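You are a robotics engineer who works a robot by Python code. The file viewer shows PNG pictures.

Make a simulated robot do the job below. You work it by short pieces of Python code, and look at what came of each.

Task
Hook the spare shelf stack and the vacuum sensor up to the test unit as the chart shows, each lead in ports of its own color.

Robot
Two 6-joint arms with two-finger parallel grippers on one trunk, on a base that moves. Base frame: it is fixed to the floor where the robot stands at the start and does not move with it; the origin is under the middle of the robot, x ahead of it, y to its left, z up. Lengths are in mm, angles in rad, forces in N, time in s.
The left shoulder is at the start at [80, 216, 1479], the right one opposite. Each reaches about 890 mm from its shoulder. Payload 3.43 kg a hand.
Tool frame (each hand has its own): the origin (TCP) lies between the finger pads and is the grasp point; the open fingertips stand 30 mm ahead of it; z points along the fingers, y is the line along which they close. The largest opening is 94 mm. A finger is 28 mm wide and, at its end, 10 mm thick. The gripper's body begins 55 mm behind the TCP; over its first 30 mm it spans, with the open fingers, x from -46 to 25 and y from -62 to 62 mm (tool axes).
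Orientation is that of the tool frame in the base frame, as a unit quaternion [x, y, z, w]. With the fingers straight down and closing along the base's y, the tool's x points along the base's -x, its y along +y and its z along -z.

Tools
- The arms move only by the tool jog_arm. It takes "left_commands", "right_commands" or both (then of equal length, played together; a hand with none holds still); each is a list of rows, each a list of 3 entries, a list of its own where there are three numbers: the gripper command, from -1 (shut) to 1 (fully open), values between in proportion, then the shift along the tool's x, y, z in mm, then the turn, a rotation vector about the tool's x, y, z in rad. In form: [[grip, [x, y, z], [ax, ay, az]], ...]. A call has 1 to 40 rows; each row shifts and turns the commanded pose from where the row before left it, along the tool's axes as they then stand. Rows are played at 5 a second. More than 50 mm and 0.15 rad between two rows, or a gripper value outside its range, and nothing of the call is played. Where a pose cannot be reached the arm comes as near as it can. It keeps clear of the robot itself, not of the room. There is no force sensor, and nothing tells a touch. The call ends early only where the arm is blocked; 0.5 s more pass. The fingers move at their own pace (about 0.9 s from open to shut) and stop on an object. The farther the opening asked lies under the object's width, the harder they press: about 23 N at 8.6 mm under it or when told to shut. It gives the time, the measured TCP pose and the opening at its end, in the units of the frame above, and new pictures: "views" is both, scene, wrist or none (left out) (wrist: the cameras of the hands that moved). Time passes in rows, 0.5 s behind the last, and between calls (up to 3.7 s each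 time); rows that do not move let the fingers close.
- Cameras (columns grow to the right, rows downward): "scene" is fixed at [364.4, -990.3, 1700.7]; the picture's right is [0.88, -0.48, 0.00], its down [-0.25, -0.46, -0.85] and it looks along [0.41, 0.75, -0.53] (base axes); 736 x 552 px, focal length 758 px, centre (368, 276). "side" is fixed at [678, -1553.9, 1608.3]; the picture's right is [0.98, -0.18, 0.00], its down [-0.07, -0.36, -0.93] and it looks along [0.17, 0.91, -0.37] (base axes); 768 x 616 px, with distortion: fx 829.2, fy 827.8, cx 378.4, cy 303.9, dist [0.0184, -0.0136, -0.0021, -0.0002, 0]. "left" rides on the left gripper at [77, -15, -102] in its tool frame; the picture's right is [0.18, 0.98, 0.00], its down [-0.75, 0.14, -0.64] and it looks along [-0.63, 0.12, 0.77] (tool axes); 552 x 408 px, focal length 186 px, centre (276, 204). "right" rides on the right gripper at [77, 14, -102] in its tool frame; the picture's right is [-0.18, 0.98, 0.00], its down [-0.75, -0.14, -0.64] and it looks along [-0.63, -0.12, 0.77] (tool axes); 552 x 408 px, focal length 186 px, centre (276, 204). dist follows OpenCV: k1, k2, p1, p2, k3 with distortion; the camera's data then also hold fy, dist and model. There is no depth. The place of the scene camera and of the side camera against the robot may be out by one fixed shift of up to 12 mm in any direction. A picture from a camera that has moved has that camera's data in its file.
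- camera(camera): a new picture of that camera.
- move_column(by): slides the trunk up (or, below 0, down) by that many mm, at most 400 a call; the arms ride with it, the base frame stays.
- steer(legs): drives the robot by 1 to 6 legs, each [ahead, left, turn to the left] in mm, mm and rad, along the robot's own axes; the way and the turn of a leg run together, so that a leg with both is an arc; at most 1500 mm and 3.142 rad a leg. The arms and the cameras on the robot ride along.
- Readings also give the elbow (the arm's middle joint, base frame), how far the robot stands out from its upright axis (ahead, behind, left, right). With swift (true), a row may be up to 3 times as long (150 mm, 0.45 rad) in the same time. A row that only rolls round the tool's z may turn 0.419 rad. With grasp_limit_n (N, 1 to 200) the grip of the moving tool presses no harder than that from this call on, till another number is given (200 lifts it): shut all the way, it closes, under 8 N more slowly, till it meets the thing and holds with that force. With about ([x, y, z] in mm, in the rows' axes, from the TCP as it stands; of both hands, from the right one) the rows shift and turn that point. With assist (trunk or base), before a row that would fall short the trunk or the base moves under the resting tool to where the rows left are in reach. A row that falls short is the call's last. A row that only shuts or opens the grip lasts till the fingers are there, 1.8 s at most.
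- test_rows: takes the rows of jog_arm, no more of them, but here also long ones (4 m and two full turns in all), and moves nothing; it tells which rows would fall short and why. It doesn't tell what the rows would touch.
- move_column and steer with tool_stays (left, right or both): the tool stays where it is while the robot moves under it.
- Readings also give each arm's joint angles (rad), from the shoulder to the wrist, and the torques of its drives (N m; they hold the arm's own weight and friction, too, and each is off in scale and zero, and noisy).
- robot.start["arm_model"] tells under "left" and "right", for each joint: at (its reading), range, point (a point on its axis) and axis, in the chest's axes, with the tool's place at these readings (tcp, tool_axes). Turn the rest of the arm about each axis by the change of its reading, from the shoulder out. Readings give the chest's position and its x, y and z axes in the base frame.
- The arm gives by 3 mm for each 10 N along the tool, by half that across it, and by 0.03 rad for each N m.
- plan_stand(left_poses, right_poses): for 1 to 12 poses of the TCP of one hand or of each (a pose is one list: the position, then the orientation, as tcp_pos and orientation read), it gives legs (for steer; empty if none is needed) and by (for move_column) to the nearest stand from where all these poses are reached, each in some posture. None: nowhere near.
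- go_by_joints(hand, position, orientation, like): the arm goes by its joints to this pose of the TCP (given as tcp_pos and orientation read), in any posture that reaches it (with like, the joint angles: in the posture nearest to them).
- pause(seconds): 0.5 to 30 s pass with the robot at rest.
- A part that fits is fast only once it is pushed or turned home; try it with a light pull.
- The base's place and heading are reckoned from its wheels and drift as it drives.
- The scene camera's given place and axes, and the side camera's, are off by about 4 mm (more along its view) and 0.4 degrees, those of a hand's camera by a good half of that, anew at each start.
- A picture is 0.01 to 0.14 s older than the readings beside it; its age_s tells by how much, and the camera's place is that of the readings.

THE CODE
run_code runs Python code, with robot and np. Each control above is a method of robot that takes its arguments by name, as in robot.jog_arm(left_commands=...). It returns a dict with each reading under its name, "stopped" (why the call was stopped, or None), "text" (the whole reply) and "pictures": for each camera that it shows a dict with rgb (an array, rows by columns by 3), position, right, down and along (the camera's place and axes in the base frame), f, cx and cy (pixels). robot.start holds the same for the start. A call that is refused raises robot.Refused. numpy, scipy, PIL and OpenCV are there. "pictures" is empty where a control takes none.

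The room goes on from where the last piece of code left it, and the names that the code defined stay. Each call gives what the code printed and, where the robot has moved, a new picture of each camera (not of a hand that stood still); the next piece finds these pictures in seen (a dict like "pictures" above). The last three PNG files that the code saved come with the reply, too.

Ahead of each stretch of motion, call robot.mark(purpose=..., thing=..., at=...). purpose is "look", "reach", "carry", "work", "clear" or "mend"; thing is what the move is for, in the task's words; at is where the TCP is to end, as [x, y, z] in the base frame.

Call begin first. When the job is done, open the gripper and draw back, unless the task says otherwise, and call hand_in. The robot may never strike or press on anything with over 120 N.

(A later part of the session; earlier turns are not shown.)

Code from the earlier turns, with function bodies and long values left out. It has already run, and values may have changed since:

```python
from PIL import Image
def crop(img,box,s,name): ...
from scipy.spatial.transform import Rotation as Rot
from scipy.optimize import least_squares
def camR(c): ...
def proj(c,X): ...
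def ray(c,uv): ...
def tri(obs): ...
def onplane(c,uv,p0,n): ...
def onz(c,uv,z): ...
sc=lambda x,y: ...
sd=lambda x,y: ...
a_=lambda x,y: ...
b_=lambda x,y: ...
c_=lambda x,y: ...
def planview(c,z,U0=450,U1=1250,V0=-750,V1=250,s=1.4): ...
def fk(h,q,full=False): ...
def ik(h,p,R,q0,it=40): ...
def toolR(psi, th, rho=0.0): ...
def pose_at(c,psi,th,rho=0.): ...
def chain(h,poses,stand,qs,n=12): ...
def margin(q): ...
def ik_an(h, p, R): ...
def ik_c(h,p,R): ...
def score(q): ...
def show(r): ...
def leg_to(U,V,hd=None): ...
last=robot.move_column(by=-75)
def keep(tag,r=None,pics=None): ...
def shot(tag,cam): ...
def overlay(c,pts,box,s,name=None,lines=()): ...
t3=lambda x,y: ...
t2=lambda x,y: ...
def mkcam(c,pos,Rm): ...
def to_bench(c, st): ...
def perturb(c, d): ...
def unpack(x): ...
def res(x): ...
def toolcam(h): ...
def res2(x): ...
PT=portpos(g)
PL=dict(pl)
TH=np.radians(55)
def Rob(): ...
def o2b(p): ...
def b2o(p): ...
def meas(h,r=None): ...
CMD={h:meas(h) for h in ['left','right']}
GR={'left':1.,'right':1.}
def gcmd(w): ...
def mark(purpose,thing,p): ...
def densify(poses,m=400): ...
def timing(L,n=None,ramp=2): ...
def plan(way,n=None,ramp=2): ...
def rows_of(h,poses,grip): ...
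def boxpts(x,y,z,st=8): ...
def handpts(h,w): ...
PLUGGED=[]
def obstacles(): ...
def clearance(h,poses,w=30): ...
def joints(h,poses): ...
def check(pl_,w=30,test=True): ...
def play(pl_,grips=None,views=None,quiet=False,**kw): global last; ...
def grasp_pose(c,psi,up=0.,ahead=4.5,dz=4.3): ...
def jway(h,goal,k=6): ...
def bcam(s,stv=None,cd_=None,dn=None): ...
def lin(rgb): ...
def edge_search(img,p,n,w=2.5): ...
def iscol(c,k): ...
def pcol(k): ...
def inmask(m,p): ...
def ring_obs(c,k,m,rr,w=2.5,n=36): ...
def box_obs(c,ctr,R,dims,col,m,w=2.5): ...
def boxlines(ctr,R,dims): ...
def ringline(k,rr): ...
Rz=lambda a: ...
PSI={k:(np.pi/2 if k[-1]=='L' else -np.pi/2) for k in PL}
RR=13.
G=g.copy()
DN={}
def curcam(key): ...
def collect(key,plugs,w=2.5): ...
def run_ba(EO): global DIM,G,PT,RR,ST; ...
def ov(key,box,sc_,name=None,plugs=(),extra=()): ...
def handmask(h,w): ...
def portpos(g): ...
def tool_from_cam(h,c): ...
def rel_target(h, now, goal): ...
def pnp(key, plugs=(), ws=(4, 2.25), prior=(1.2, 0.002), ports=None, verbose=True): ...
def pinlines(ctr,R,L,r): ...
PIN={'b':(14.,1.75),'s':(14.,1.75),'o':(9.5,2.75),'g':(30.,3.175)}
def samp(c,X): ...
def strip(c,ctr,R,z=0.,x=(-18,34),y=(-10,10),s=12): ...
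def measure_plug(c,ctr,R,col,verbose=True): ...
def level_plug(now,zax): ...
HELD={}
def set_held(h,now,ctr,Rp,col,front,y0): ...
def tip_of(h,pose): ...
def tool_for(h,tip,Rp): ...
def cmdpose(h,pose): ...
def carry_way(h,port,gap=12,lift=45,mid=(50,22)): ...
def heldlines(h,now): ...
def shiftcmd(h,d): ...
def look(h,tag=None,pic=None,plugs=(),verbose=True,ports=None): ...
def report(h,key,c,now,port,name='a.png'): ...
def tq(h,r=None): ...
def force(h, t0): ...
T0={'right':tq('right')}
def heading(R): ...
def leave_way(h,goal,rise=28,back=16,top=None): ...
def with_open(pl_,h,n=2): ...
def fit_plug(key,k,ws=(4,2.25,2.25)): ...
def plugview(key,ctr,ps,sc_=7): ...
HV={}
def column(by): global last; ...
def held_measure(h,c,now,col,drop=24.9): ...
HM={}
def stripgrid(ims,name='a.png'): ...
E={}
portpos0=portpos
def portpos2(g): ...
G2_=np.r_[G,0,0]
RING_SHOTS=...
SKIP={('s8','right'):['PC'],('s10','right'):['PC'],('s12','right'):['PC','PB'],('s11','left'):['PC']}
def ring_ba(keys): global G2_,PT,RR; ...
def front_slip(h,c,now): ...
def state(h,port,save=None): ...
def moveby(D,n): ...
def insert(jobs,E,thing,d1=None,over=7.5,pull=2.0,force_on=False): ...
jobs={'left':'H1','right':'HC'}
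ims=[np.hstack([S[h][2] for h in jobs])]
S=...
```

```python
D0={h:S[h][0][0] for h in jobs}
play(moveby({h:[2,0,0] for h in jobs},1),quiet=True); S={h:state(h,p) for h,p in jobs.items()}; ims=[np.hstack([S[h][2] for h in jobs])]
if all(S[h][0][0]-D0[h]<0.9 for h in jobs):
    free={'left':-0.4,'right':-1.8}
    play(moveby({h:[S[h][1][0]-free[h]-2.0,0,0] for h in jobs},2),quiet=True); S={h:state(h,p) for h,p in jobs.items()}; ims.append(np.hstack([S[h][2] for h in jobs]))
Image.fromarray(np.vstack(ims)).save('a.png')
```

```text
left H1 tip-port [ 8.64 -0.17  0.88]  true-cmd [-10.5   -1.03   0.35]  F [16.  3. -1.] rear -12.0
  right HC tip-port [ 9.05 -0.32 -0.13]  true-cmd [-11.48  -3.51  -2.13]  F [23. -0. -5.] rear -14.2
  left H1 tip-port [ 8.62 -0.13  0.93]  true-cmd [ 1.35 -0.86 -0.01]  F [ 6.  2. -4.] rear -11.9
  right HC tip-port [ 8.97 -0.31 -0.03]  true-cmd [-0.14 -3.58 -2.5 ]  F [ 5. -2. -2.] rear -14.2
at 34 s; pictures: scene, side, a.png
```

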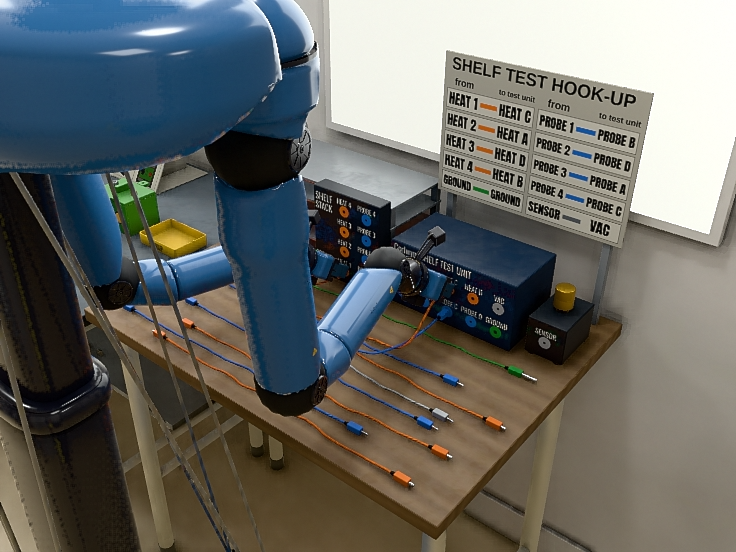

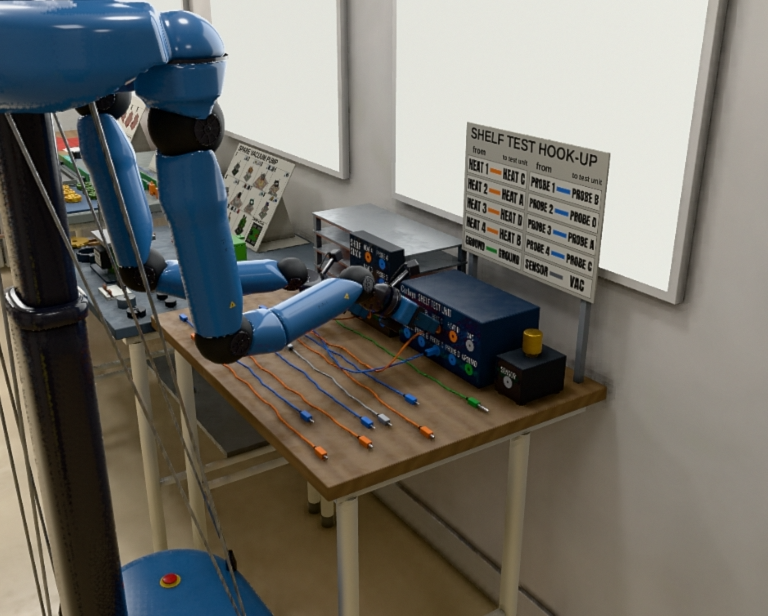

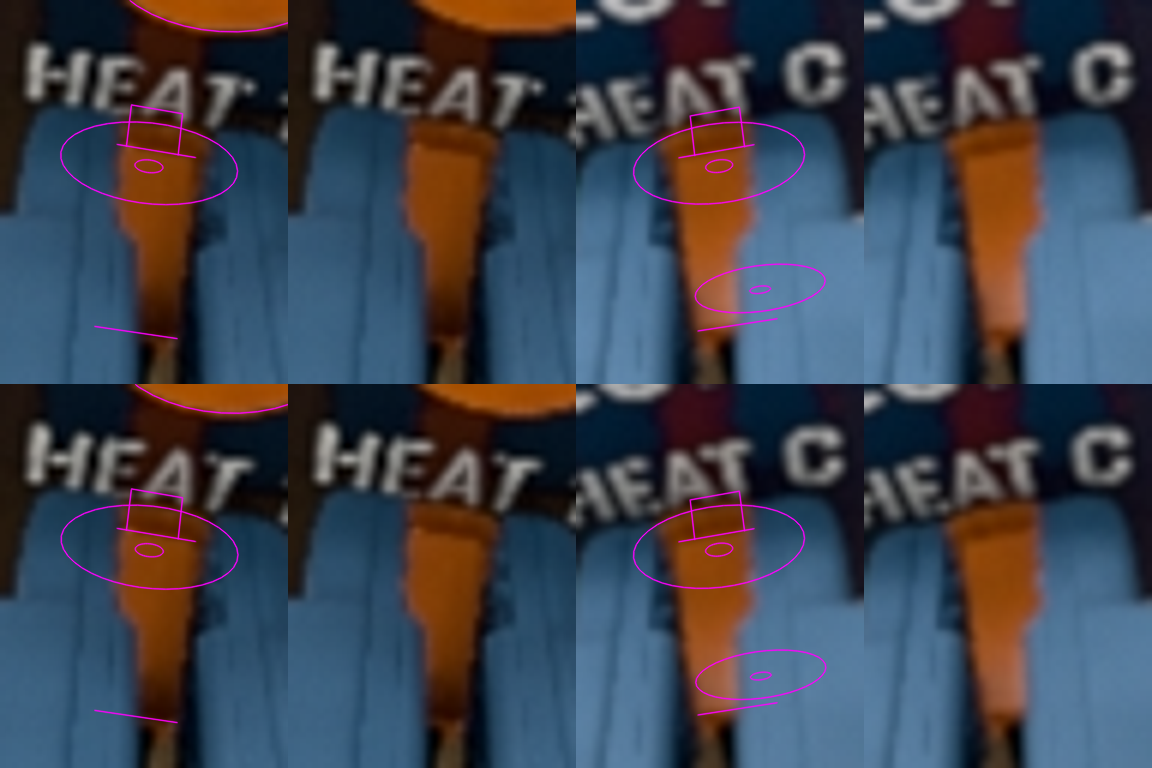

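```python
PLUGGED+=['H1','HC']; HELD.clear(); T0.clear()
DROP={'left':25.8,'right':24.9}; Y0={'left':-0.25,'right':0.35}
OFFP={'left':np.array([-2.2,-0.4,-0.3]),'right':np.array([-1.7,-0.8,-1.8])}
OFFI={'left':np.array([-0.4,-0.9,-0.6]),'right':np.array([-1.7,-3.0,-2.3])}
def hover_pose(h,k,up=24,yaw=0.):
    p,R=grasp_pose(PL[k],PSI[k]+yaw,up=up+1.5,ahead=1.3,dz=6.1); return p-OFFP[h],R
def release_and_go(ways,thing_old,thing_new,w=26,pull=2.0,wend=None):
    rel=[h for h in ways if GR[h]<-0.95]
    if rel:
        mark('clear',thing_old,CMD[rel[-1]][0]+[-16,0,28])
        play({h:[shiftcmd(h,[pull*0.5,0,0])] for h in rel},{h:gcmd(w) for h in rel},quiet=True)
    pl_=plan({h:f() for h,f in ways.items()}); check(pl_,wend or w,False)
    h=list(ways)[-1]; mark('reach',thing_new,pl_[h][-1][0]); n=len(pl_[h])
    play(pl_,{h:np.r_[[GR[h]]*4,np.linspace(GR[h],gcmd(wend or w),n-4)] for h in ways})
def measure_hover(picks):
    ims=[]
    for h,k in picks.items():
        key,c,now=look(h,verbose=False,ports=[p for p in PT if p not in PLUGGED]); nf=len(collect(key,[]))
        rd=meas(h)[0]-CMD[h][0]; print(h,'rings',nf,'true-cmd',now[0]-CMD[h][0],'read-cmd',rd)
        if nf<2:
            zt=((meas(h)[0][2]-0.6)+(now[0][2]-CAMZ[h]))/2   # map height of the TCP from both readings
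            DN[key]=DN.get(key,np.zeros(6))+np.r_[camR(c)@[0,0,zt+DROP[h]-24.9-now[0][2]],0,0,0]; now=tool_from_cam(h,curcam(key))
        ctr,ps=fit_plug(key,k); HV[h]=(key,now,ctr,ps); ims.append(plugview(key,ctr,ps,6))
    Image.fromarray(np.hstack(ims)).save('a.png')
CAMZ={'left':1.2,'right':0.}
G_={'left':hover_pose('left','b2L'),'right':hover_pose('right','b2R')}
for h in G_: print(joints(h,[(G_[h][0]-[0,0,25],G_[h][1])]),clearance(h,plan({h:leave_way(h,G_[h])})[h],26))
release_and_go({h:(lambda h=h:leave_way(h,G_[h])) for h in G_},'orange heat lead','blue probe lead, both plugs')
measure_hover({'left':'b2L','right':'b2R'})
```

```text
j4 min 1.28 j6 -1.60..-1.60 j7 end -1.35 {('fing', 'stack'): (10.2, 0), ('fing', 'H1'): (6.0, 0)}
j4 min 1.11 j6 -1.73..-1.73 j7 end -1.21 {('fing', 'unit'): (9.8, 0), ('fing', 'HC'): (6.7, 0)}
left 15 rows j4 min 1.37 j6 -1.65..-0.66 j7 end -1.42 {('fing', 'stack'): (9.2, 0), ('fing', 'H1'): (6.0, 0)}
right 15 rows j4 min 1.21 j6 -1.78..-0.83 j7 end -1.28 {('fing', 'unit'): (8.4, 0), ('fing', 'HC'): (5.9, 0)}
left t 37.9 tcp [855.81  94.29 852.7 ] err [-2.48  0.99  0.87] rot err mrad [3.8  1.18 4.52] w 25.9 q [-0.13  0.12  1.38 -0.95 -1.65 -1.42] tq [-1.26  9.89  5.89 -1.38 -0.09  0.04] cz 1386.2
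right t 37.9 tcp [ 892.37 -464.1   850.7 ] err [-1.18 -0.84 -2.63] rot err mrad [ 1.92 -1.39 -0.51] w 26.3 q [-0.38  0.24  1.22 -0.91 -1.78 -1.28] tq [ 0.8  12.89  6.11 -1.   -0.36  0.05] cz 1386.2
no features
left rings 0 true-cmd [-1.73  0.54  0.7 ] read-cmd [-2.48  0.99  0.87]
b2L n 23 moved [-0.63  0.33  0.  ] dpsi 2.0
right rings 6 true-cmd [-2.38 -0.84 -2.34] read-cmd [-1.18 -0.84 -2.63]
b2R n 38 moved [ 0.32 -1.26  0.  ] dpsi 1.0
at 38 s; pictures: scene, right, left, side, a.png
```

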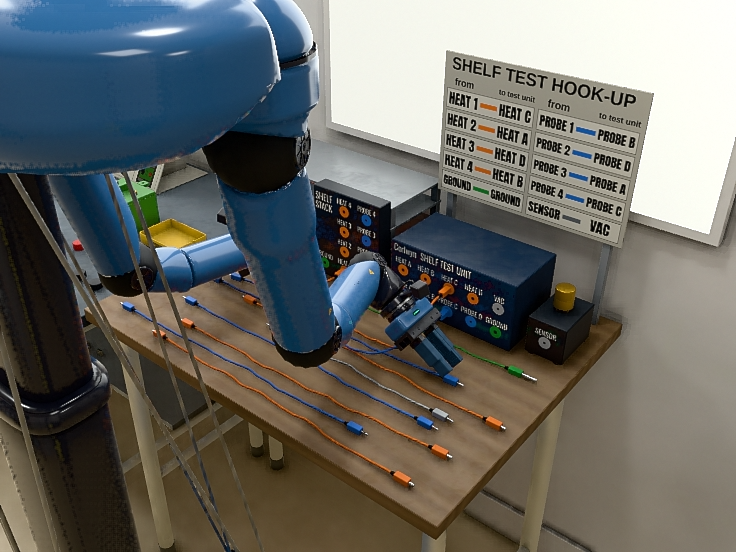

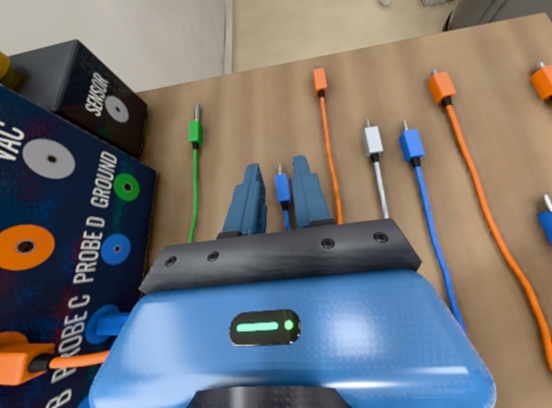

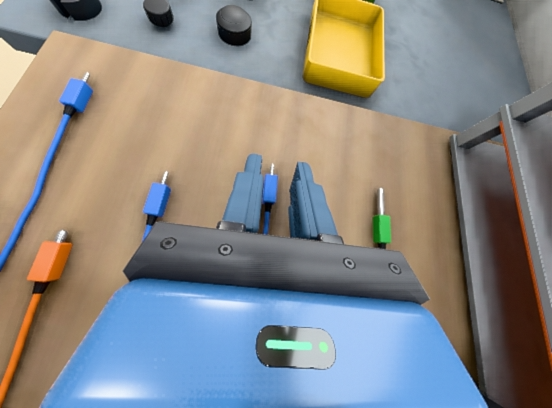

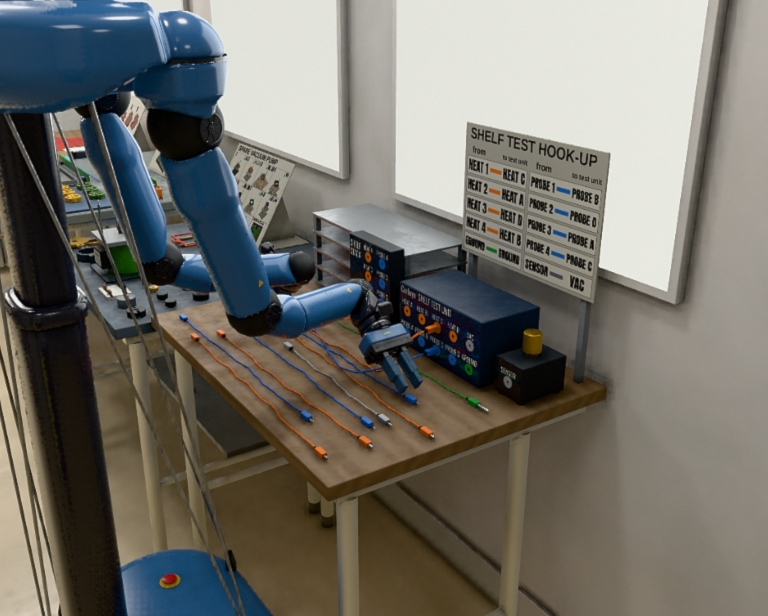

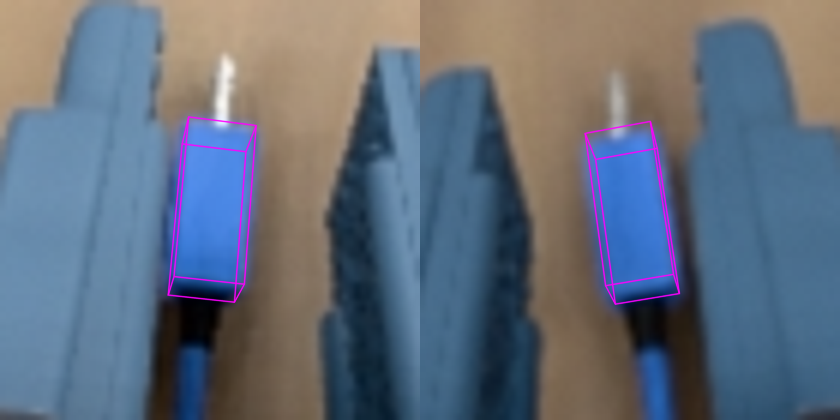

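```python
from scipy.spatial import cKDTree
def armpts(h,pose,w):
    X=np.vstack(list(handpts(h,w).values()))@pose[1].T+pose[0]; return X
def handgap(pl_,w=12):
    n=max(len(v) for v in pl_.values()); A={h:np.vstack(list(handpts(h,w).values())) for h in CMD}; out=[]
    for i in range(n):
        X={h:(lambda p:A[h]@p[1].T+p[0])(pl_[h][i] if h in pl_ else CMD[h]) for h in CMD}
        out.append(cKDTree(X['left']).query(X['right'])[0].min())
    return round(min(out),1),int(np.argmin(out))
def descend(picks,thing,w=22,yaw=None,press=0.8):
    TG={}
    for h,k in picks.items():
        key,now,ctr,ps=HV[h]; o,ed=measure_plug(curcam(key),ctr,Rz(ps),k[0],False); fr=ed['front'] if abs(ed['front']-13)<2 else 13.
        goal=grasp_pose(ctr,ps+(yaw or {}).get(h,0),ahead=fr-12.5,dz=0); goal[0][2]=802.85+DROP[h]-press
        TG[h]=rel_target(h,now,goal); print(h,'front',round(fr,1),'move',TG[h][0]-CMD[h][0])
    mark('reach',thing,TG[h][0]); pl_={}
    for h in TG:
        p0,R0=CMD[h]; p1,R1=TG[h]; dz=p0[2]-p1[2]
        pl_[h]=[(np.r_[p0[:2]+0.7*(p1-p0)[:2],p1[2]+dz*0.65],R1),(p1+[0,0,dz*0.25],R1),(p1+[0,0,1.5],R1),(p1,R1),(p1,R1)]
    check(pl_,w,False); gs={h:list(np.linspace(GR[h],gcmd(w),4))[1:]+[gcmd(w),-1] for h in TG}
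    play(pl_,gs)
def take_hold(picks):
    ims=[]
    for h,k in picks.items():
        key,c,now=look(h,verbose=False,ports=[p for p in PT if p not in PLUGGED]); nf=len(collect(key,[]))
        print(h,'rings',nf,'z',now[0][2].round(2),'read z',meas(h)[0][2],'tilt',np.degrees(np.arccos(-now[1][2,2])).round(2))
        ctr,Rp,o,ed=held_measure(h,c,now,k[0],DROP[h]); HM[h]=(now,ctr,Rp,o,ed,key); ims.append(strip(c,ctr,Rp,y=(-12,12)))
        set_held(h,now,ctr,Rp,k[0],ed['front'],Y0[h])
    stripgrid(ims)
picks={'left':'b2L','right':'b2R'}
descend(picks,'blue probe lead, both plugs'); take_hold(picks)
def carry2(h,port,gap=8,lift=45,back=30,k=8,dV=0.,dZ=0.):
    t0,R0=tip_of(h,CMD[h]); psi=np.arctan2(R0[1,0],R0[0,0]); end=tool_for(h,PT[port]+[-gap,dV,dZ],np.eye(3)); end=(end[0]-OFFI[h],end[1]); t1=tip_of(h,end)[0]
    wr=lambda p:p[0]-205*p[1][:,2]; w0,w1=wr(CMD[h]),wr(end); out=[tool_for(h,t0+[0,0,lift*0.5],R0@Rz(-psi*0.02))]
    for s in np.linspace(0,1,k+1)[2:-1]:
        R=Rz(psi*(1-s))@HELD[h]['R'].T; u=t0[0]+(t1[0]-back*0.6-t0[0])*min(1,s/0.8)
        zb=t0[2]+(t1[2]-t0[2])*s; z=max(zb+4*s*(1-s)*max(10,lift-(t1[2]-t0[2])/2),t0[2]+lift*0.7 if s<0.5 else 0)
        p=np.array([u,0,z])-R@HELD[h]['tip']; p[1]=w0[1]+(w1[1]-w0[1])*s+205*R[1,2]; out.append((p,R))
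    return out+[end]
pl_=plan({'left':carry2('left','P1',lift=60),'right':carry2('right','PB',lift=60)}); check(pl_,11,False); print('hand gap',handgap(pl_))
for h in pl_: print([tip_of(h,p)[0].round().astype(int).tolist() for p in pl_[h]])
```

```text
left front 12.8 move [ -0.22  -1.55 -24.77]
right front 11.9 move [  0.45   0.64 -24.05]
left 5 rows j4 min 1.25 j6 -1.66..-1.62 j7 end -1.33 {('fing', 'table'): (1.6, 4)}
right 5 rows j4 min 1.11 j6 -1.75..-1.72 j7 end -1.22 {('fing', 'table'): (3.8, 3)}
left t 39.7 tcp [855.5   91.93 828.7 ] err [-2.57  0.19  1.64] rot err mrad [6.62 1.48 3.19] w 11.2 q [-0.13  0.15  1.25 -0.94 -1.63 -1.32] tq [-1.2   9.27  5.52 -0.64  0.3   0.11] cz 1386.9
right t 39.7 tcp [ 892.86 -463.44  828.4 ] err [-1.15 -0.82 -0.89] rot err mrad [ 0.65 -0.64 -3.66] w 11.3 q [-0.38  0.26  1.11 -0.9  -1.72 -1.22] tq [ 0.47 11.9   4.66 -0.1  -0.36  0.07] cz 1386.9
no features
left rings 0 z 827.91 read z 828.7 tilt 55.27
pin y [ 0.3 -0.7 -0.8 -0.7 -0.8 -0.7 -0.8 -0.8 -0.8 -0.7] mean -0.65 front 14.30 rear -12.30
right rings 5 z 828.06 read z 828.4 tilt 55.01
pin y [-0.1  1.   1.4  1.3  1.2  1.1  1.   1.   1.   1.1] mean 1.01 front 14.20 rear -13.00
left 15 rows j4 min 1.34 j6 -1.65..-0.69 j7 end -2.45 {('fing', 'table'): (19.9, 0), ('fing', 'H1'): (18.4, 12)}
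right 15 rows j4 min 1.20 j6 -1.75..-0.70 j7 end -2.48 {('fing', 'table'): (20.7, 0), ('fing', 'HC'): (5.6, 10), ('fing', 'PC'): (21.1, 12)}
hand gap (np.float64(25.4), 14)
[[854, 143, 819], [858, 142, 834], [873, 132, 838], [891, 116, 841], [906, 99, 846], [921, 79, 853], [935, 56, 858], [949, 29, 861], [963, 0, 862], [978, -31, 861], [992, -64, 858], [997, -98, 853], [1004, -133, 845], [1013, -162, 837], [1019, -177, 833]]
[[898, -514, 821], [900, -513, 837], [912, -510, 841], [925, -504, 844], [938, -496, 849], [949, -484, 856], [960, -471, 862], [971, -454, 865], [982, -436, 866], [994, -417, 865], [1004, -395, 862], [1009, -373, 856], [1014, -350, 849], [1024, -331, 841], [1029, -322, 837]]
at 40 s; pictures: scene, right, left, side, a.png
```

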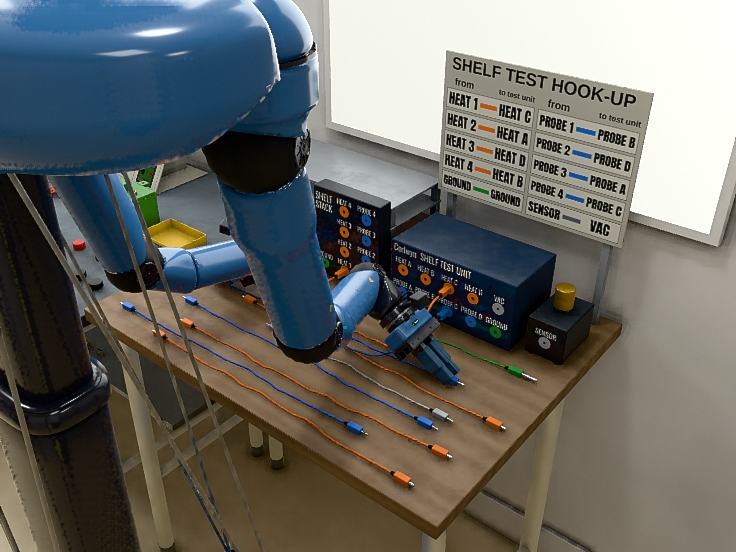

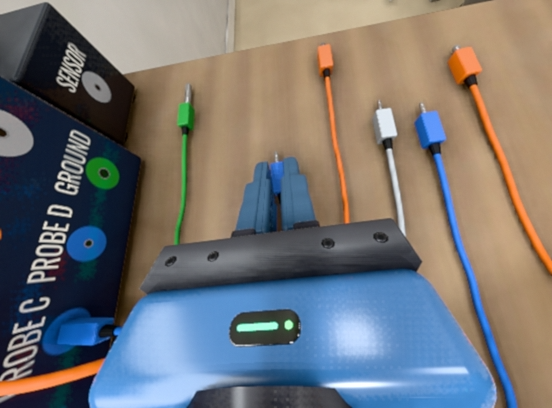

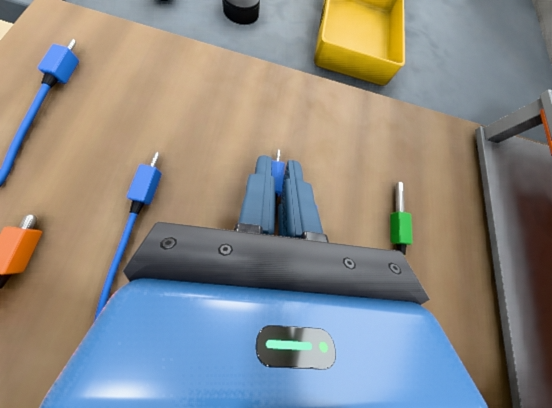

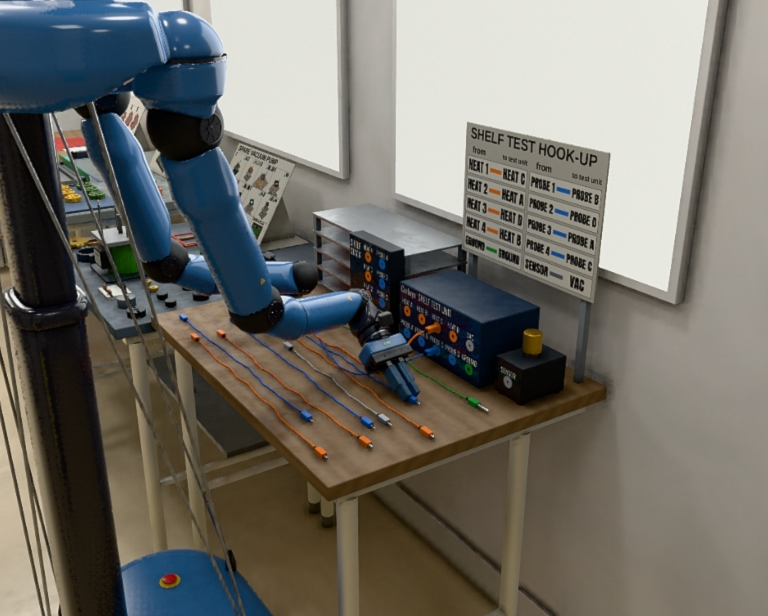

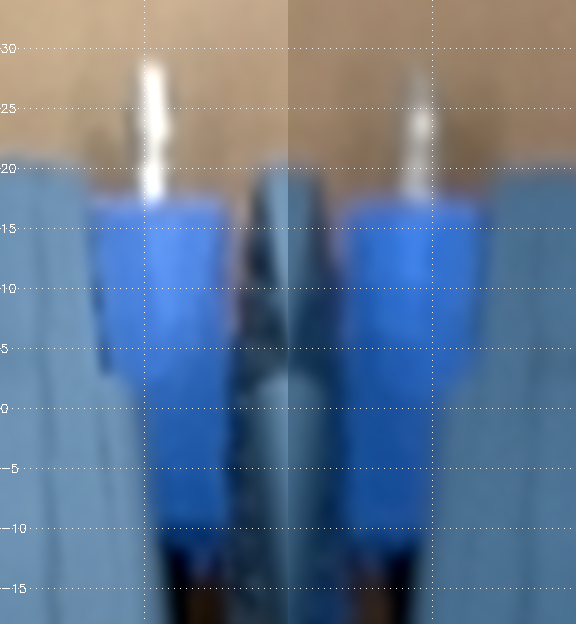

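```python
def take_hold(picks,show=True):
    ims=[]
    for h,k in picks.items():
        key,c,now=look(h,verbose=False,ports=[p for p in PT if p not in PLUGGED]); nf=len(collect(key,[]))
        drop=DROP[h] if nf<3 else max(DROP[h],now[0][2]-802.9)
        print(h,'rings',nf,'z',now[0][2].round(2),'read z',meas(h)[0][2],'tilt',np.degrees(np.arccos(-now[1][2,2])).round(2),'drop',round(drop,2))
        ctr,Rp,o,ed=held_measure(h,c,now,k[0],drop); HM[h]=(now,ctr,Rp,o,ed,key); ims.append(strip(c,ctr,Rp,y=(-12,12)))
        set_held(h,now,ctr,Rp,k[0],ed['front'],0.85*np.median(o[-6:,1]))
    if show: stripgrid(ims)
for h,dr in [('left',0),('right',-0.2)]:
    now,ctr,Rp,o,ed,key=HM[h]; set_held(h,now,ctr+[0.,0,dr],Rp,'b',ed['front'],0.85*np.median(o[-6:,1]))
def carry3(h,port,prof,gap=8,dV=0.,dZ=0.,lift0=24):
    # prof rows: share of the turn, share of the wrist's sideways way, tip U, tip z
    t0,R0=tip_of(h,CMD[h]); psi=np.arctan2(R0[1,0],R0[0,0]); end=tool_for(h,PT[port]+[-gap,dV,dZ],np.eye(3)); end=(end[0]-OFFI[h],end[1])
    wr=lambda p:p[0]-205*p[1][:,2]; w0,w1=wr(CMD[h]),wr(end); out=[tool_for(h,t0+[0,0,lift0],R0@Rz(-psi*0.02))] if lift0 else []
    for s,sv,u,z in prof:
        R=Rz(psi*(1-s))@HELD[h]['R'].T; p=np.array([u,0,z])-R@HELD[h]['tip']; p[1]=w0[1]+(w1[1]-w0[1])*sv+205*R[1,2]; out.append((p,R))
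    return out+[end]
pl_=plan({'left':carry3('left','P1',[(.25,.25,875,860),(.5,.5,905,872),(.75,.75,935,870),(.96,.97,965,852),(1,1,1000,836)]),
          'right':carry3('right','PB',[(.25,.25,900,862),(.5,.5,905,875),(.75,.75,915,872),(.96,.97,945,855),(1,1,1005,838)])})
check(pl_,11,False); print('hand gap',handgap(pl_))
t=robot.test_rows(**{h+'_commands':rows_of(h,pl_[h],-1) for h in pl_})['text']; print(t)
def approach(jobs):
    ims=[]
    for h,p in jobs.items():
        T0[h]=tq(h); key,c,now=look(h,verbose=False,ports=[k for k in PT if k not in PLUGGED]); tip,Rt=tip_of(h,now); E[h]=tip-PT[p]
        O=[o for o in collect(key,[],2.25) if o[0] not in PLUGGED]; rs={k:np.linalg.lstsq(np.c_[n,np.ones(len(n))],((q-proj(c,PT[k]+RR*u))*n).sum(1),rcond=None)[0][:2] for k,u,q,n in O}
        print(h,p,'tip-port',E[h],'true-cmd',now[0]-CMD[h][0],'rot',(Rot.from_matrix(Rt).as_rotvec()*1000).round(0),'rings',list(rs),'own ring residual px',rs.get(p))
        q=proj(c,tip-Rt[:,0]*(PIN[HELD[h]['col']][0]+2))[0].astype(int); box=(q[0]-24,q[1]-(60 if HELD[h]['col']=='g' else 40),q[0]+24,q[1]+34)
        ims+=[ov(key,box,6,None,[],heldlines(h,now)),overlay(c,{},box,6)]
    Image.fromarray(np.hstack(ims)).save('b.png')
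if 'fall short' not in t:
    mark('carry','blue probe lead to PROBE 1 and PROBE B',pl_['right'][-1][0]); play(pl_)
    jobs={'left':'P1','right':'PB'}; approach(jobs)
```

```text
left 16 rows j4 min 1.33 j6 -1.64..-0.69 j7 end -2.46 {('fing', 'table'): (18.2, 0)}
right 16 rows j4 min 1.20 j6 -1.74..-0.70 j7 end -2.48 {('fing', 'table'): (20.0, 0)}
hand gap (np.float64(26.4), 14)
every row is in reach
left t 43.4 tcp [ 966.53 -173.73  861.3 ] err [-0.79  2.33  2.39] rot err mrad [1.9  0.6  0.35] w 11.2 q [-0.44  0.01  1.54 -0.55 -0.7  -2.46] tq [-1.55  8.59  7.39 -0.72  0.76  0.13] cz 1387.3
right t 43.4 tcp [ 979.56 -324.47  863.  ] err [ 1.52 -2.05  1.15] rot err mrad [-1.56  1.2  -4.1 ] w 11.2 q [-0.38  0.01  1.54 -0.53 -0.7  -2.48] tq [ 0.06 10.4   7.91 -0.44  0.76  0.12] cz 1387.3
left P1 tip-port [-8.26  1.04  2.14] true-cmd [-0.53  0.    1.78] rot [4. 5. 1.] rings ['P1', 'H2', 'P2', 'P3', 'G1', 'PA', 'HA', 'PB', 'HB', 'PD'] own ring residual px [-0.01  0.03]
right PB tip-port [-5.68 -1.75  1.32] true-cmd [ 0.58 -4.57 -1.06] rot [ 1. -1. -4.] rings ['P1', 'H2', 'P2', 'PA', 'HA', 'PB', 'HB', 'PD', 'HD', 'G2', 'VAC'] own ring residual px [0.02 0.  ]
at 43 s; pictures: scene, right, left, side, b.png
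```

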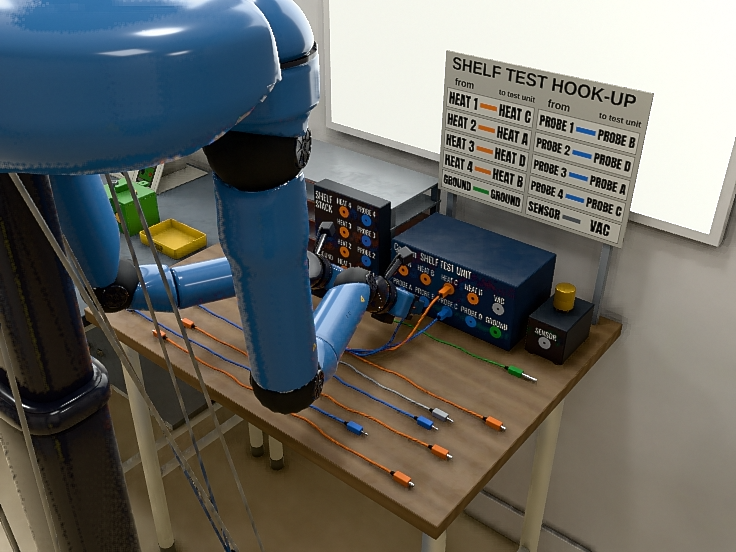

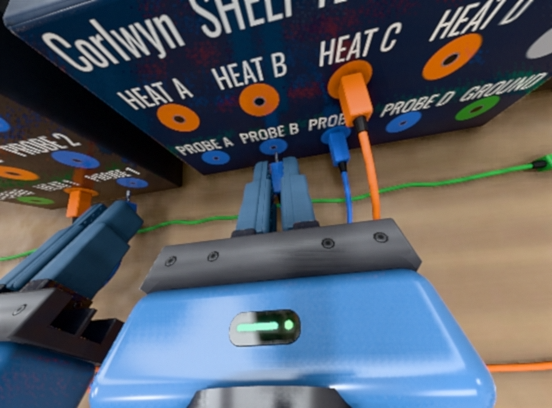

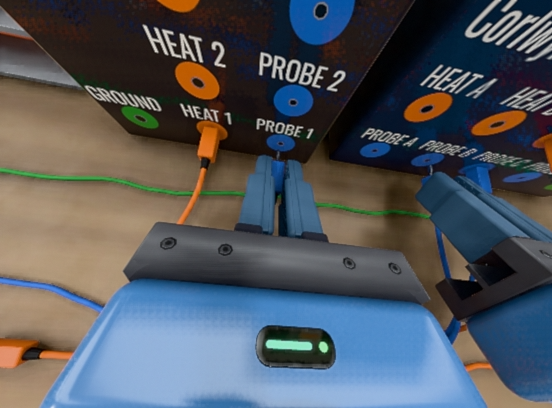

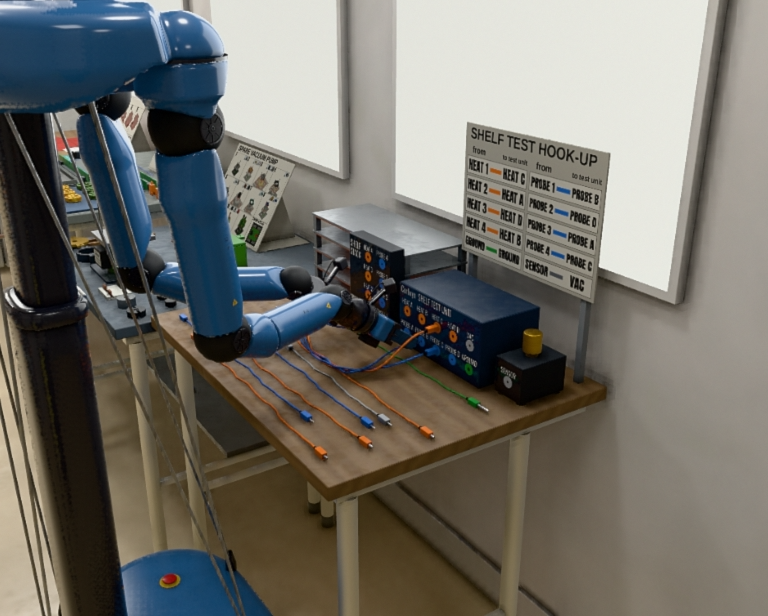

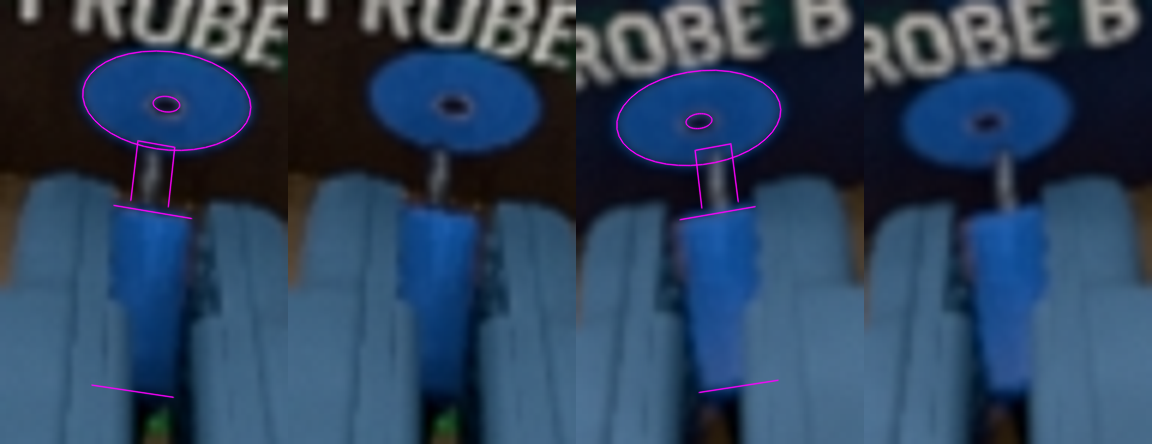

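```python
mark('work','blue probe lead into PROBE 1 and PROBE B',CMD['right'][0]+[20,0,0])
play({h:[shiftcmd(h,[-E[h][0]-2.5,-E[h][1],-E[h][2]])] for h in jobs}); approach(jobs)
def insert(jobs,thing,over=8.,pull=2.0):
    col={h:HELD[h]['col'] for h in jobs}; L={h:PIN[col[h]][0] for h in jobs}; ims=[]; free={}
    d1={h:5.5 for h in jobs}; need={h:1.5 if col[h]=='o' else 3. for h in jobs}
    h0=list(jobs)[-1]; mark('work',thing,CMD[h0][0]+[L[h0]-E[h0][0],0,0])
    far=min(E[h][0] for h in jobs)<-4
    pl_={h:([shiftcmd(h,[max(0,(-E[h][0]-2)*0.7),-E[h][1],-E[h][2]])] if far else [])+[shiftcmd(h,[max(0,-E[h][0]-0.5),-E[h][1],-E[h][2]]),shiftcmd(h,[-E[h][0]+d1[h],-E[h][1],-E[h][2]])] for h in jobs}
    play(pl_,quiet=True); print('entered?'); S={h:state(h,p) for h,p in jobs.items()}; ims.append(np.hstack([S[h][2] for h in jobs]))
    ok=all(S[h][0][0]>need[h] for h in jobs)
    if ok:
        play(moveby({h:[L[h]+over-d1[h],0,0] for h in jobs},int(np.ceil((max(L.values())+over-5.5)/4.5))),quiet=True); print('pressed'); S={h:state(h,p) for h,p in jobs.items()}; ims.append(np.hstack([S[h][2] for h in jobs]))
        ok=all(S[h][0][0]>L[h]-0.9 for h in jobs)
    if ok:
        D={h:S[h][0][0] for h in jobs}
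        play(moveby({h:[-(L[h]+over-D[h])-pull,0,0] for h in jobs},2),quiet=True); print('pulled'); S={h:state(h,p) for h,p in jobs.items()}; ims.append(np.hstack([S[h][2] for h in jobs]))
        ok=all(S[h][0][0]>D[h]-0.5 for h in jobs)
    Image.fromarray(np.vstack([ims[0],ims[-1]]) if len(jobs)>1 and len(ims)>1 else np.hstack([ims[0],ims[-1]][:len(ims)])).save('a.png'); print('OK' if ok else 'NOT OK')
    if ok:
        for h,p in jobs.items(): PLUGGED.append(p); HELD.pop(h); T0.pop(h)
    return ok
if all(np.abs(E[h][1:]).max()<0.8 for h in jobs): ok=insert(jobs,'blue probe lead into PROBE 1 and PROBE B')
```

```text
left t 44.1 tcp [ 970.43 -175.54  857.6 ] err [-2.63  1.56  0.82] rot err mrad [3.41 3.91 3.35] w 11.2 q [-0.43  0.02  1.51 -0.55 -0.69 -2.46] tq [-1.69  8.79  7.3  -0.6   0.87  0.12] cz 1387.3
right t 44.1 tcp [ 981.58 -321.62  859.9 ] err [ 0.37 -0.95 -0.63] rot err mrad [-1.56  1.2  -4.1 ] w 11.2 q [-0.38  0.02  1.52 -0.54 -0.69 -2.47] tq [ 0.46 10.47  7.85 -0.38  0.83  0.11] cz 1387.3
left P1 tip-port [-3.11  0.5  -0.54] true-cmd [-1.13  0.45  1.26] rot [4. 5. 2.] rings ['P1', 'H2', 'P2', 'P3', 'G1', 'PA', 'HA', 'PB', 'HB', 'PD'] own ring residual px [-0.05  0.02]
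right PB tip-port [-2.94  1.08  0.34] true-cmd [ 0.14 -3.48 -0.72] rot [ 0. -1. -4.] rings ['P1', 'H2', 'P2', 'PA', 'HA', 'PB', 'HB', 'PD', 'HD', 'G2', 'VAC'] own ring residual px [-0.02  0.04]
at 44 s; pictures: scene, right, left, side, b.png
```

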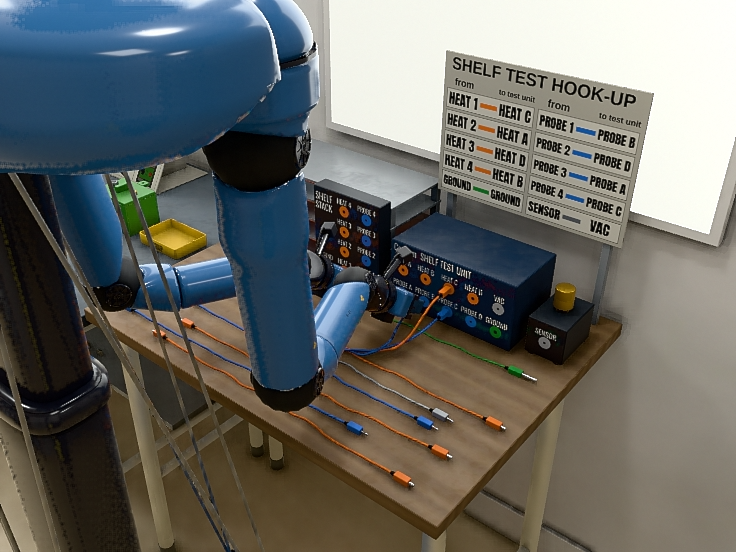

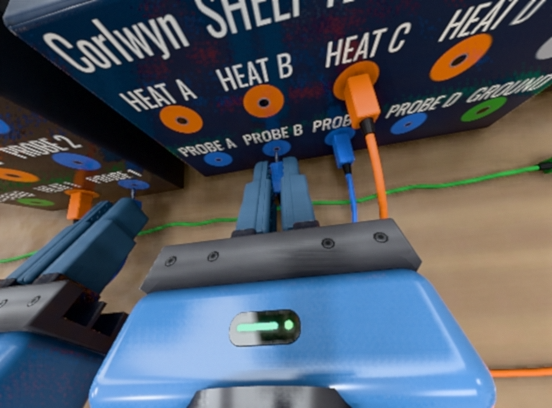

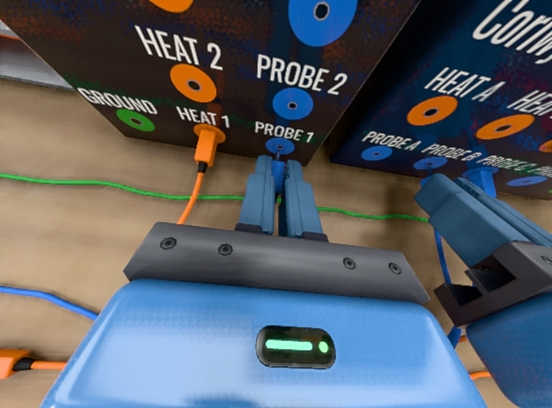

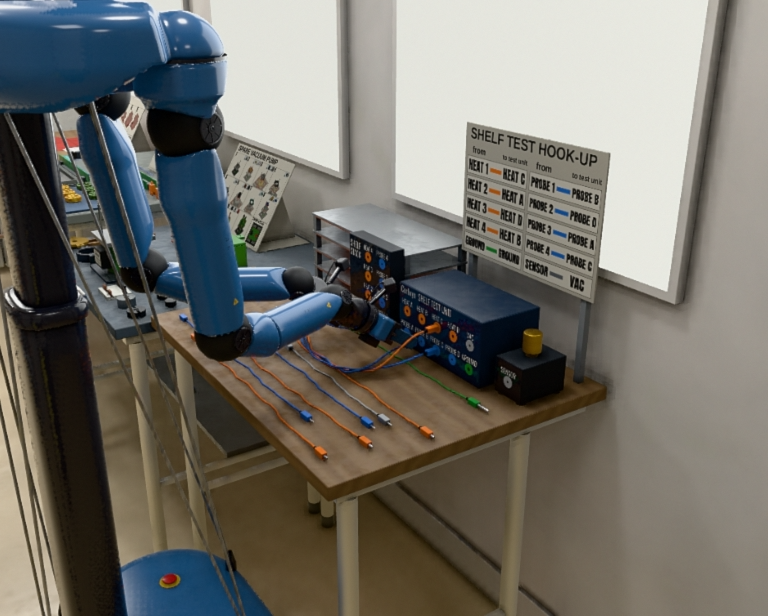

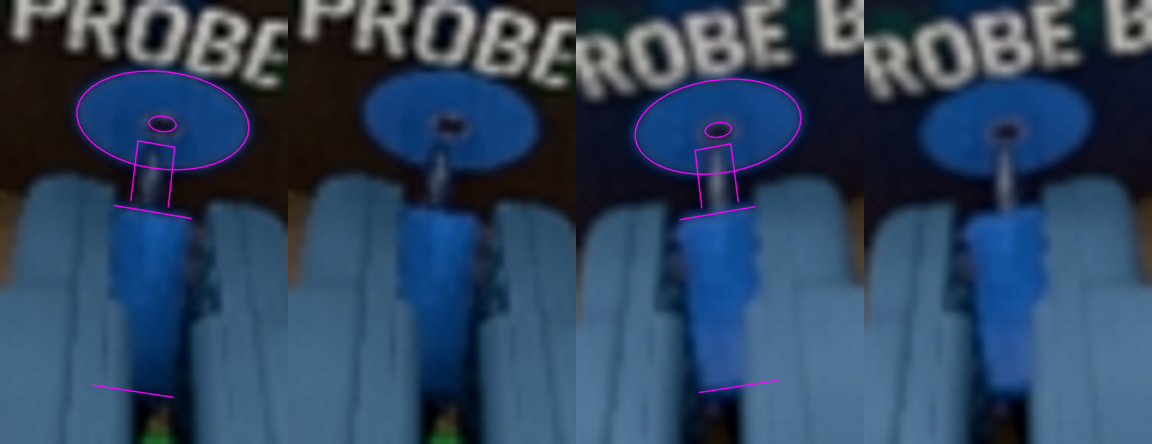

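```python
ok=insert(jobs,'blue probe lead into PROBE 1 and PROBE B')
```

```text
entered?
  left P1 tip-port [ 3.64 -0.43  0.3 ]  true-cmd [-2.95  0.05  1.63]  F [ 3.  0. -1.] rear -13.2
  right PB tip-port [3.76 0.17 0.44]  true-cmd [-1.68 -3.4  -0.45]  F [ 5. -0. -4.] rear -14.0
pressed
  left P1 tip-port [13.76 -0.39 -0.05]  true-cmd [-9.27  0.07  1.4 ]  F [15.  0. -2.] rear -13.3
  right PB tip-port [13.52  0.22  0.36]  true-cmd [-8.36 -3.34 -0.43]  F [18.  0. -8.] rear -14.3
pulled
  left P1 tip-port [13.75 -0.37 -0.02]  true-cmd [0.75 0.11 1.04]  F [ 5. -1. -5.] rear -13.3
  right PB tip-port [13.43  0.28  0.44]  true-cmd [ 1.82 -3.28 -0.75]  F [ 2.  0. -6.] rear -14.2
OK
at 47 s; pictures: scene, right, left, side, a.png
```

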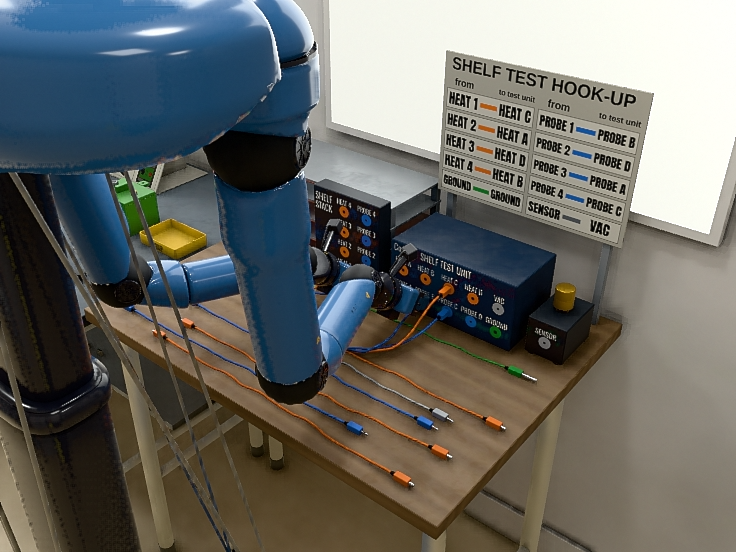

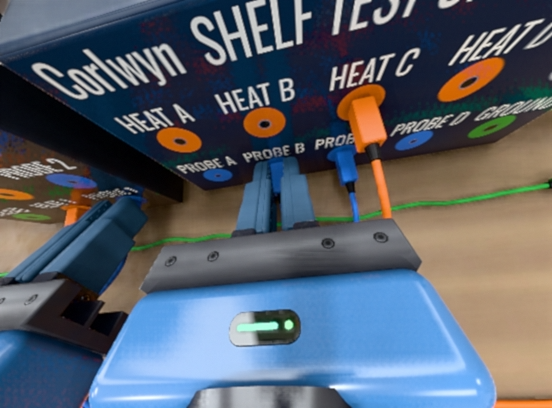

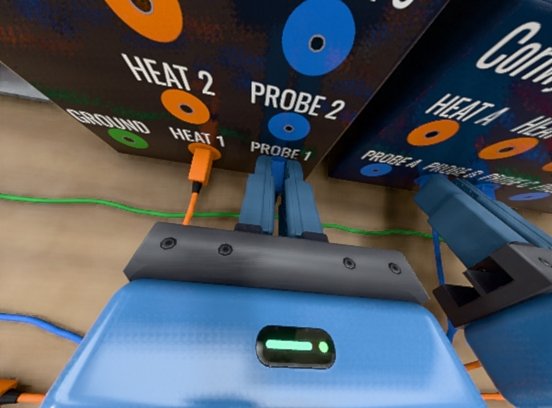

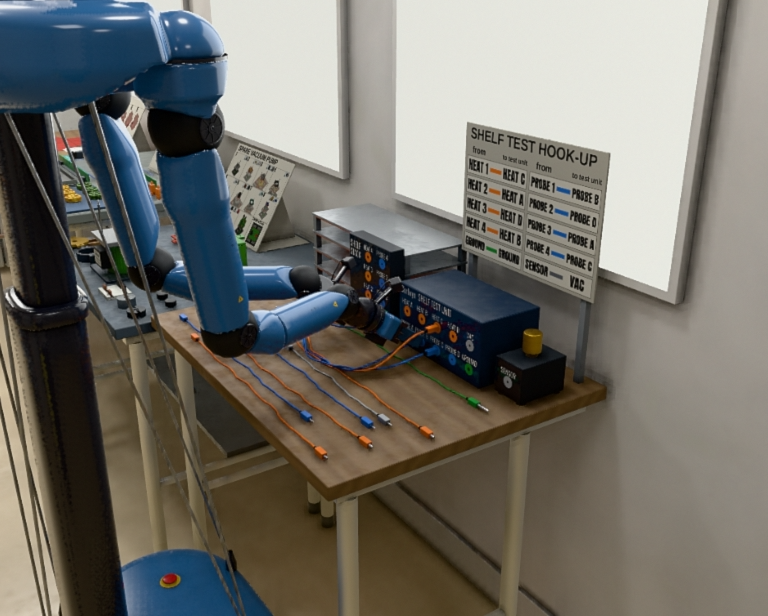

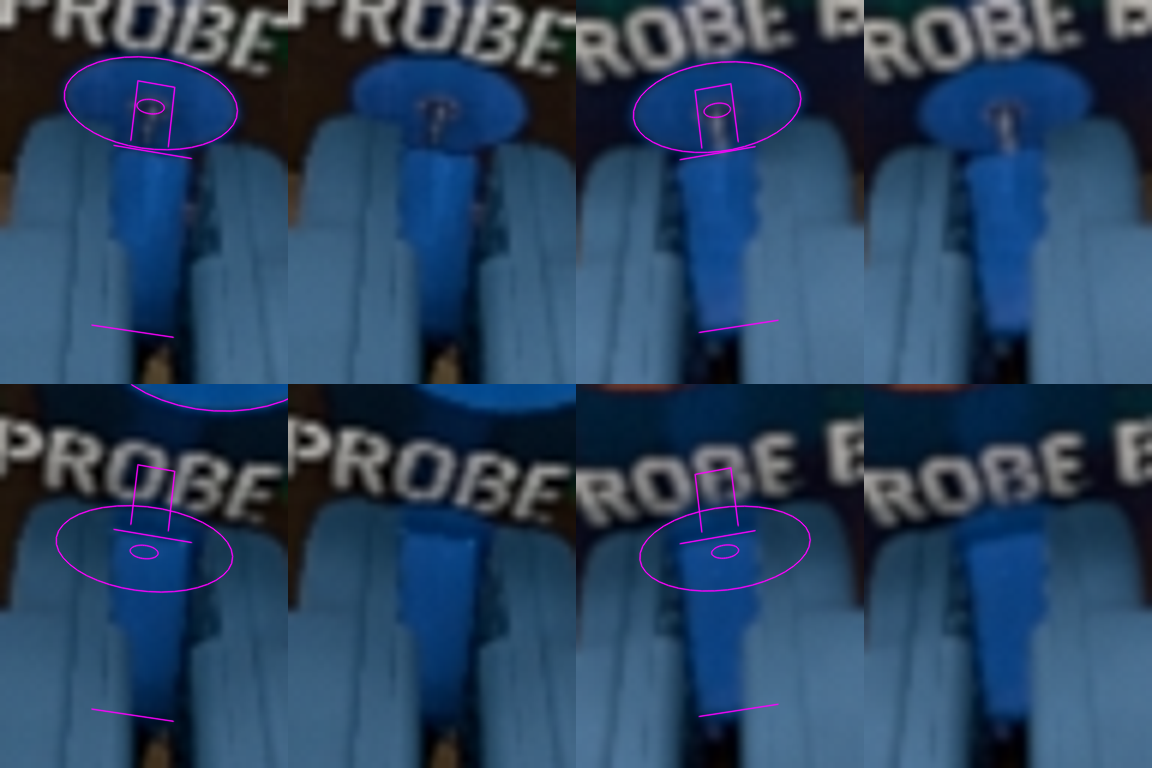

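```python
def tipc(p): return p[0]+30*p[1][:,2]
def via(h,goal,prof,rise=None):
    p0,R0=CMD[h]; a0,a1=heading(R0),heading(goal[1]); wr=lambda p:p[0]-205*p[1][:,2]; w0,w1=wr(CMD[h]),wr(goal)
    out=[(p0+rise,R0)] if rise is not None else []
    for s,sv,u,z in prof:
        R=toolR(a0+(a1-a0)*s,TH); p=np.array([u,0,z])-30*R[:,2]; p[1]=w0[1]+(w1[1]-w0[1])*sv+205*R[1,2]; out.append((p,R))
    return out+[goal]
def yawed(k,yaw,ctr=None,ps=None):
    ctr=PL[k] if ctr is None else ctr; ps=PSI[k] if ps is None else ps
    piv=ctr-5*Rz(ps)[:,0]; return piv+5*Rz(ps+yaw)[:,0],ps+yaw
def hover_pose(h,k,up=24,yaw=0.):
    c_,ps=yawed(k,yaw); p,R=grasp_pose(c_,ps,up=up+1.5,ahead=1.0,dz=6.1); return p-OFFP[h],R
YAW={'left':np.radians(-9),'right':np.radians(21)}
G_={'left':hover_pose('left','gL',yaw=YAW['left']),'right':hover_pose('right','gR',yaw=YAW['right'])}
ways={'left':lambda:via('left',G_['left'],[(.08,.1,995,880),(.4,.4,985,880),(.75,.75,975,862)],rise=[-6,0,22]),
      'right':lambda:via('right',G_['right'],[(.03,.03,995,905),(.35,.4,990,925),(.72,.78,990,890)],rise=[-8,0,26])}
pl_=plan({h:f() for h,f in ways.items()}); check(pl_,28,False); print(handgap(pl_,28))
for h in G_: g_=(G_[h][0]-[0,0,25]+OFFP[h],G_[h][1]); print(h,joints(h,[g_]),clearance(h,[g_],28)); print([tipc(p).round().astype(int).tolist() for p in pl_[h]])
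def jq(h,port,st):
    p,R=grasp_pose(PT[port]-[13,0,0],0,ahead=1,dz=7.7); Rc=Rob()@np.array(last['chest axes']).T; q=ik_c(h,Rc.T@(p-st),Rc.T@R); return None if q is None else q[[2,4,5]].round(2).tolist()
c_=o2b(last['chest position']); print(c_)
for z in [1387,1420,1450,1480]: print(z,'G1',jq('left','G1',np.r_[c_[:2],z]),'G2@-415',jq('right','G2',[c_[0],-415,z]),'S@-415',jq('right','S',[c_[0],-415,z]),'VAC@-415',jq('left','VAC',[c_[0],-415,z]))
```

```text
left 14 rows j4 min 0.99 j6 -1.46..-0.72 j7 end -1.42 {('fing', 'stack'): (9.8, 0), ('fing', 'P1'): (7.1, 0), ('body', 'stack'): (8.5, 13)}
right 14 rows j4 min 1.19 j6 -1.31..-0.72 j7 end -1.61 {('fing', 'unit'): (11.1, 0), ('fing', 'HC'): (17.4, 3), ('fing', 'PB'): (3.8, 0), ('body', 'unit'): (7.8, 13)}
(np.float64(24.4), 0)
left j4 min 0.86 j6 -1.40..-1.40 j7 end -1.34 {('fing', 'table'): (1.1, 0), ('body', 'stack'): (10.6, 0)}
[[1009, -178, 855], [999, -163, 875], [993, -130, 880], [990, -100, 880], [988, -71, 880], [985, -44, 880], [983, -18, 879], [981, 7, 875], [978, 30, 870], [976, 50, 864], [974, 68, 857], [973, 83, 848], [974, 93, 839], [974, 97, 835]]
right j4 min 1.07 j6 -1.26..-1.26 j7 end -1.53 {('fing', 'table'): (1.1, 0), ('fing', 'unit'): (24.6, 0), ('body', 'unit'): (9.5, 0)}
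[[1017, -322, 855], [1007, -323, 880], [995, -331, 906], [993, -353, 915], [992, -384, 922], [990, -416, 925], [989, -442, 923], [989, -467, 916], [990, -491, 905], [990, -513, 893], [991, -531, 879], [992, -548, 861], [994, -560, 845], [994, -566, 836]]
[ 399.44 -249.41 1385.6 ]
1387 G1 [1.55, -0.58, -3.0] G2@-415 [1.48, -0.67, -2.51] S@-415 [1.47, -0.59, -2.93] VAC@-415 [1.32, -0.93, -2.22]
1420 G1 [1.42, -0.47, -2.97] G2@-415 [1.35, -0.57, -2.42] S@-415 [1.34, -0.48, -2.88] VAC@-415 [1.2, -0.85, -2.13]
1450 G1 [1.29, -0.37, -2.93] G2@-415 [1.21, -0.49, -2.29] S@-415 [1.21, -0.38, -2.82] VAC@-415 [1.06, -0.77, -2.02]
1480 G1 [1.14, -0.26, -2.86] G2@-415 [1.05, -0.41, -2.11] S@-415 [1.05, -0.27, -2.71] VAC@-415 [0.9, -0.7, -1.87]
at 47 s; pictures: none, as the robot has not moved
```

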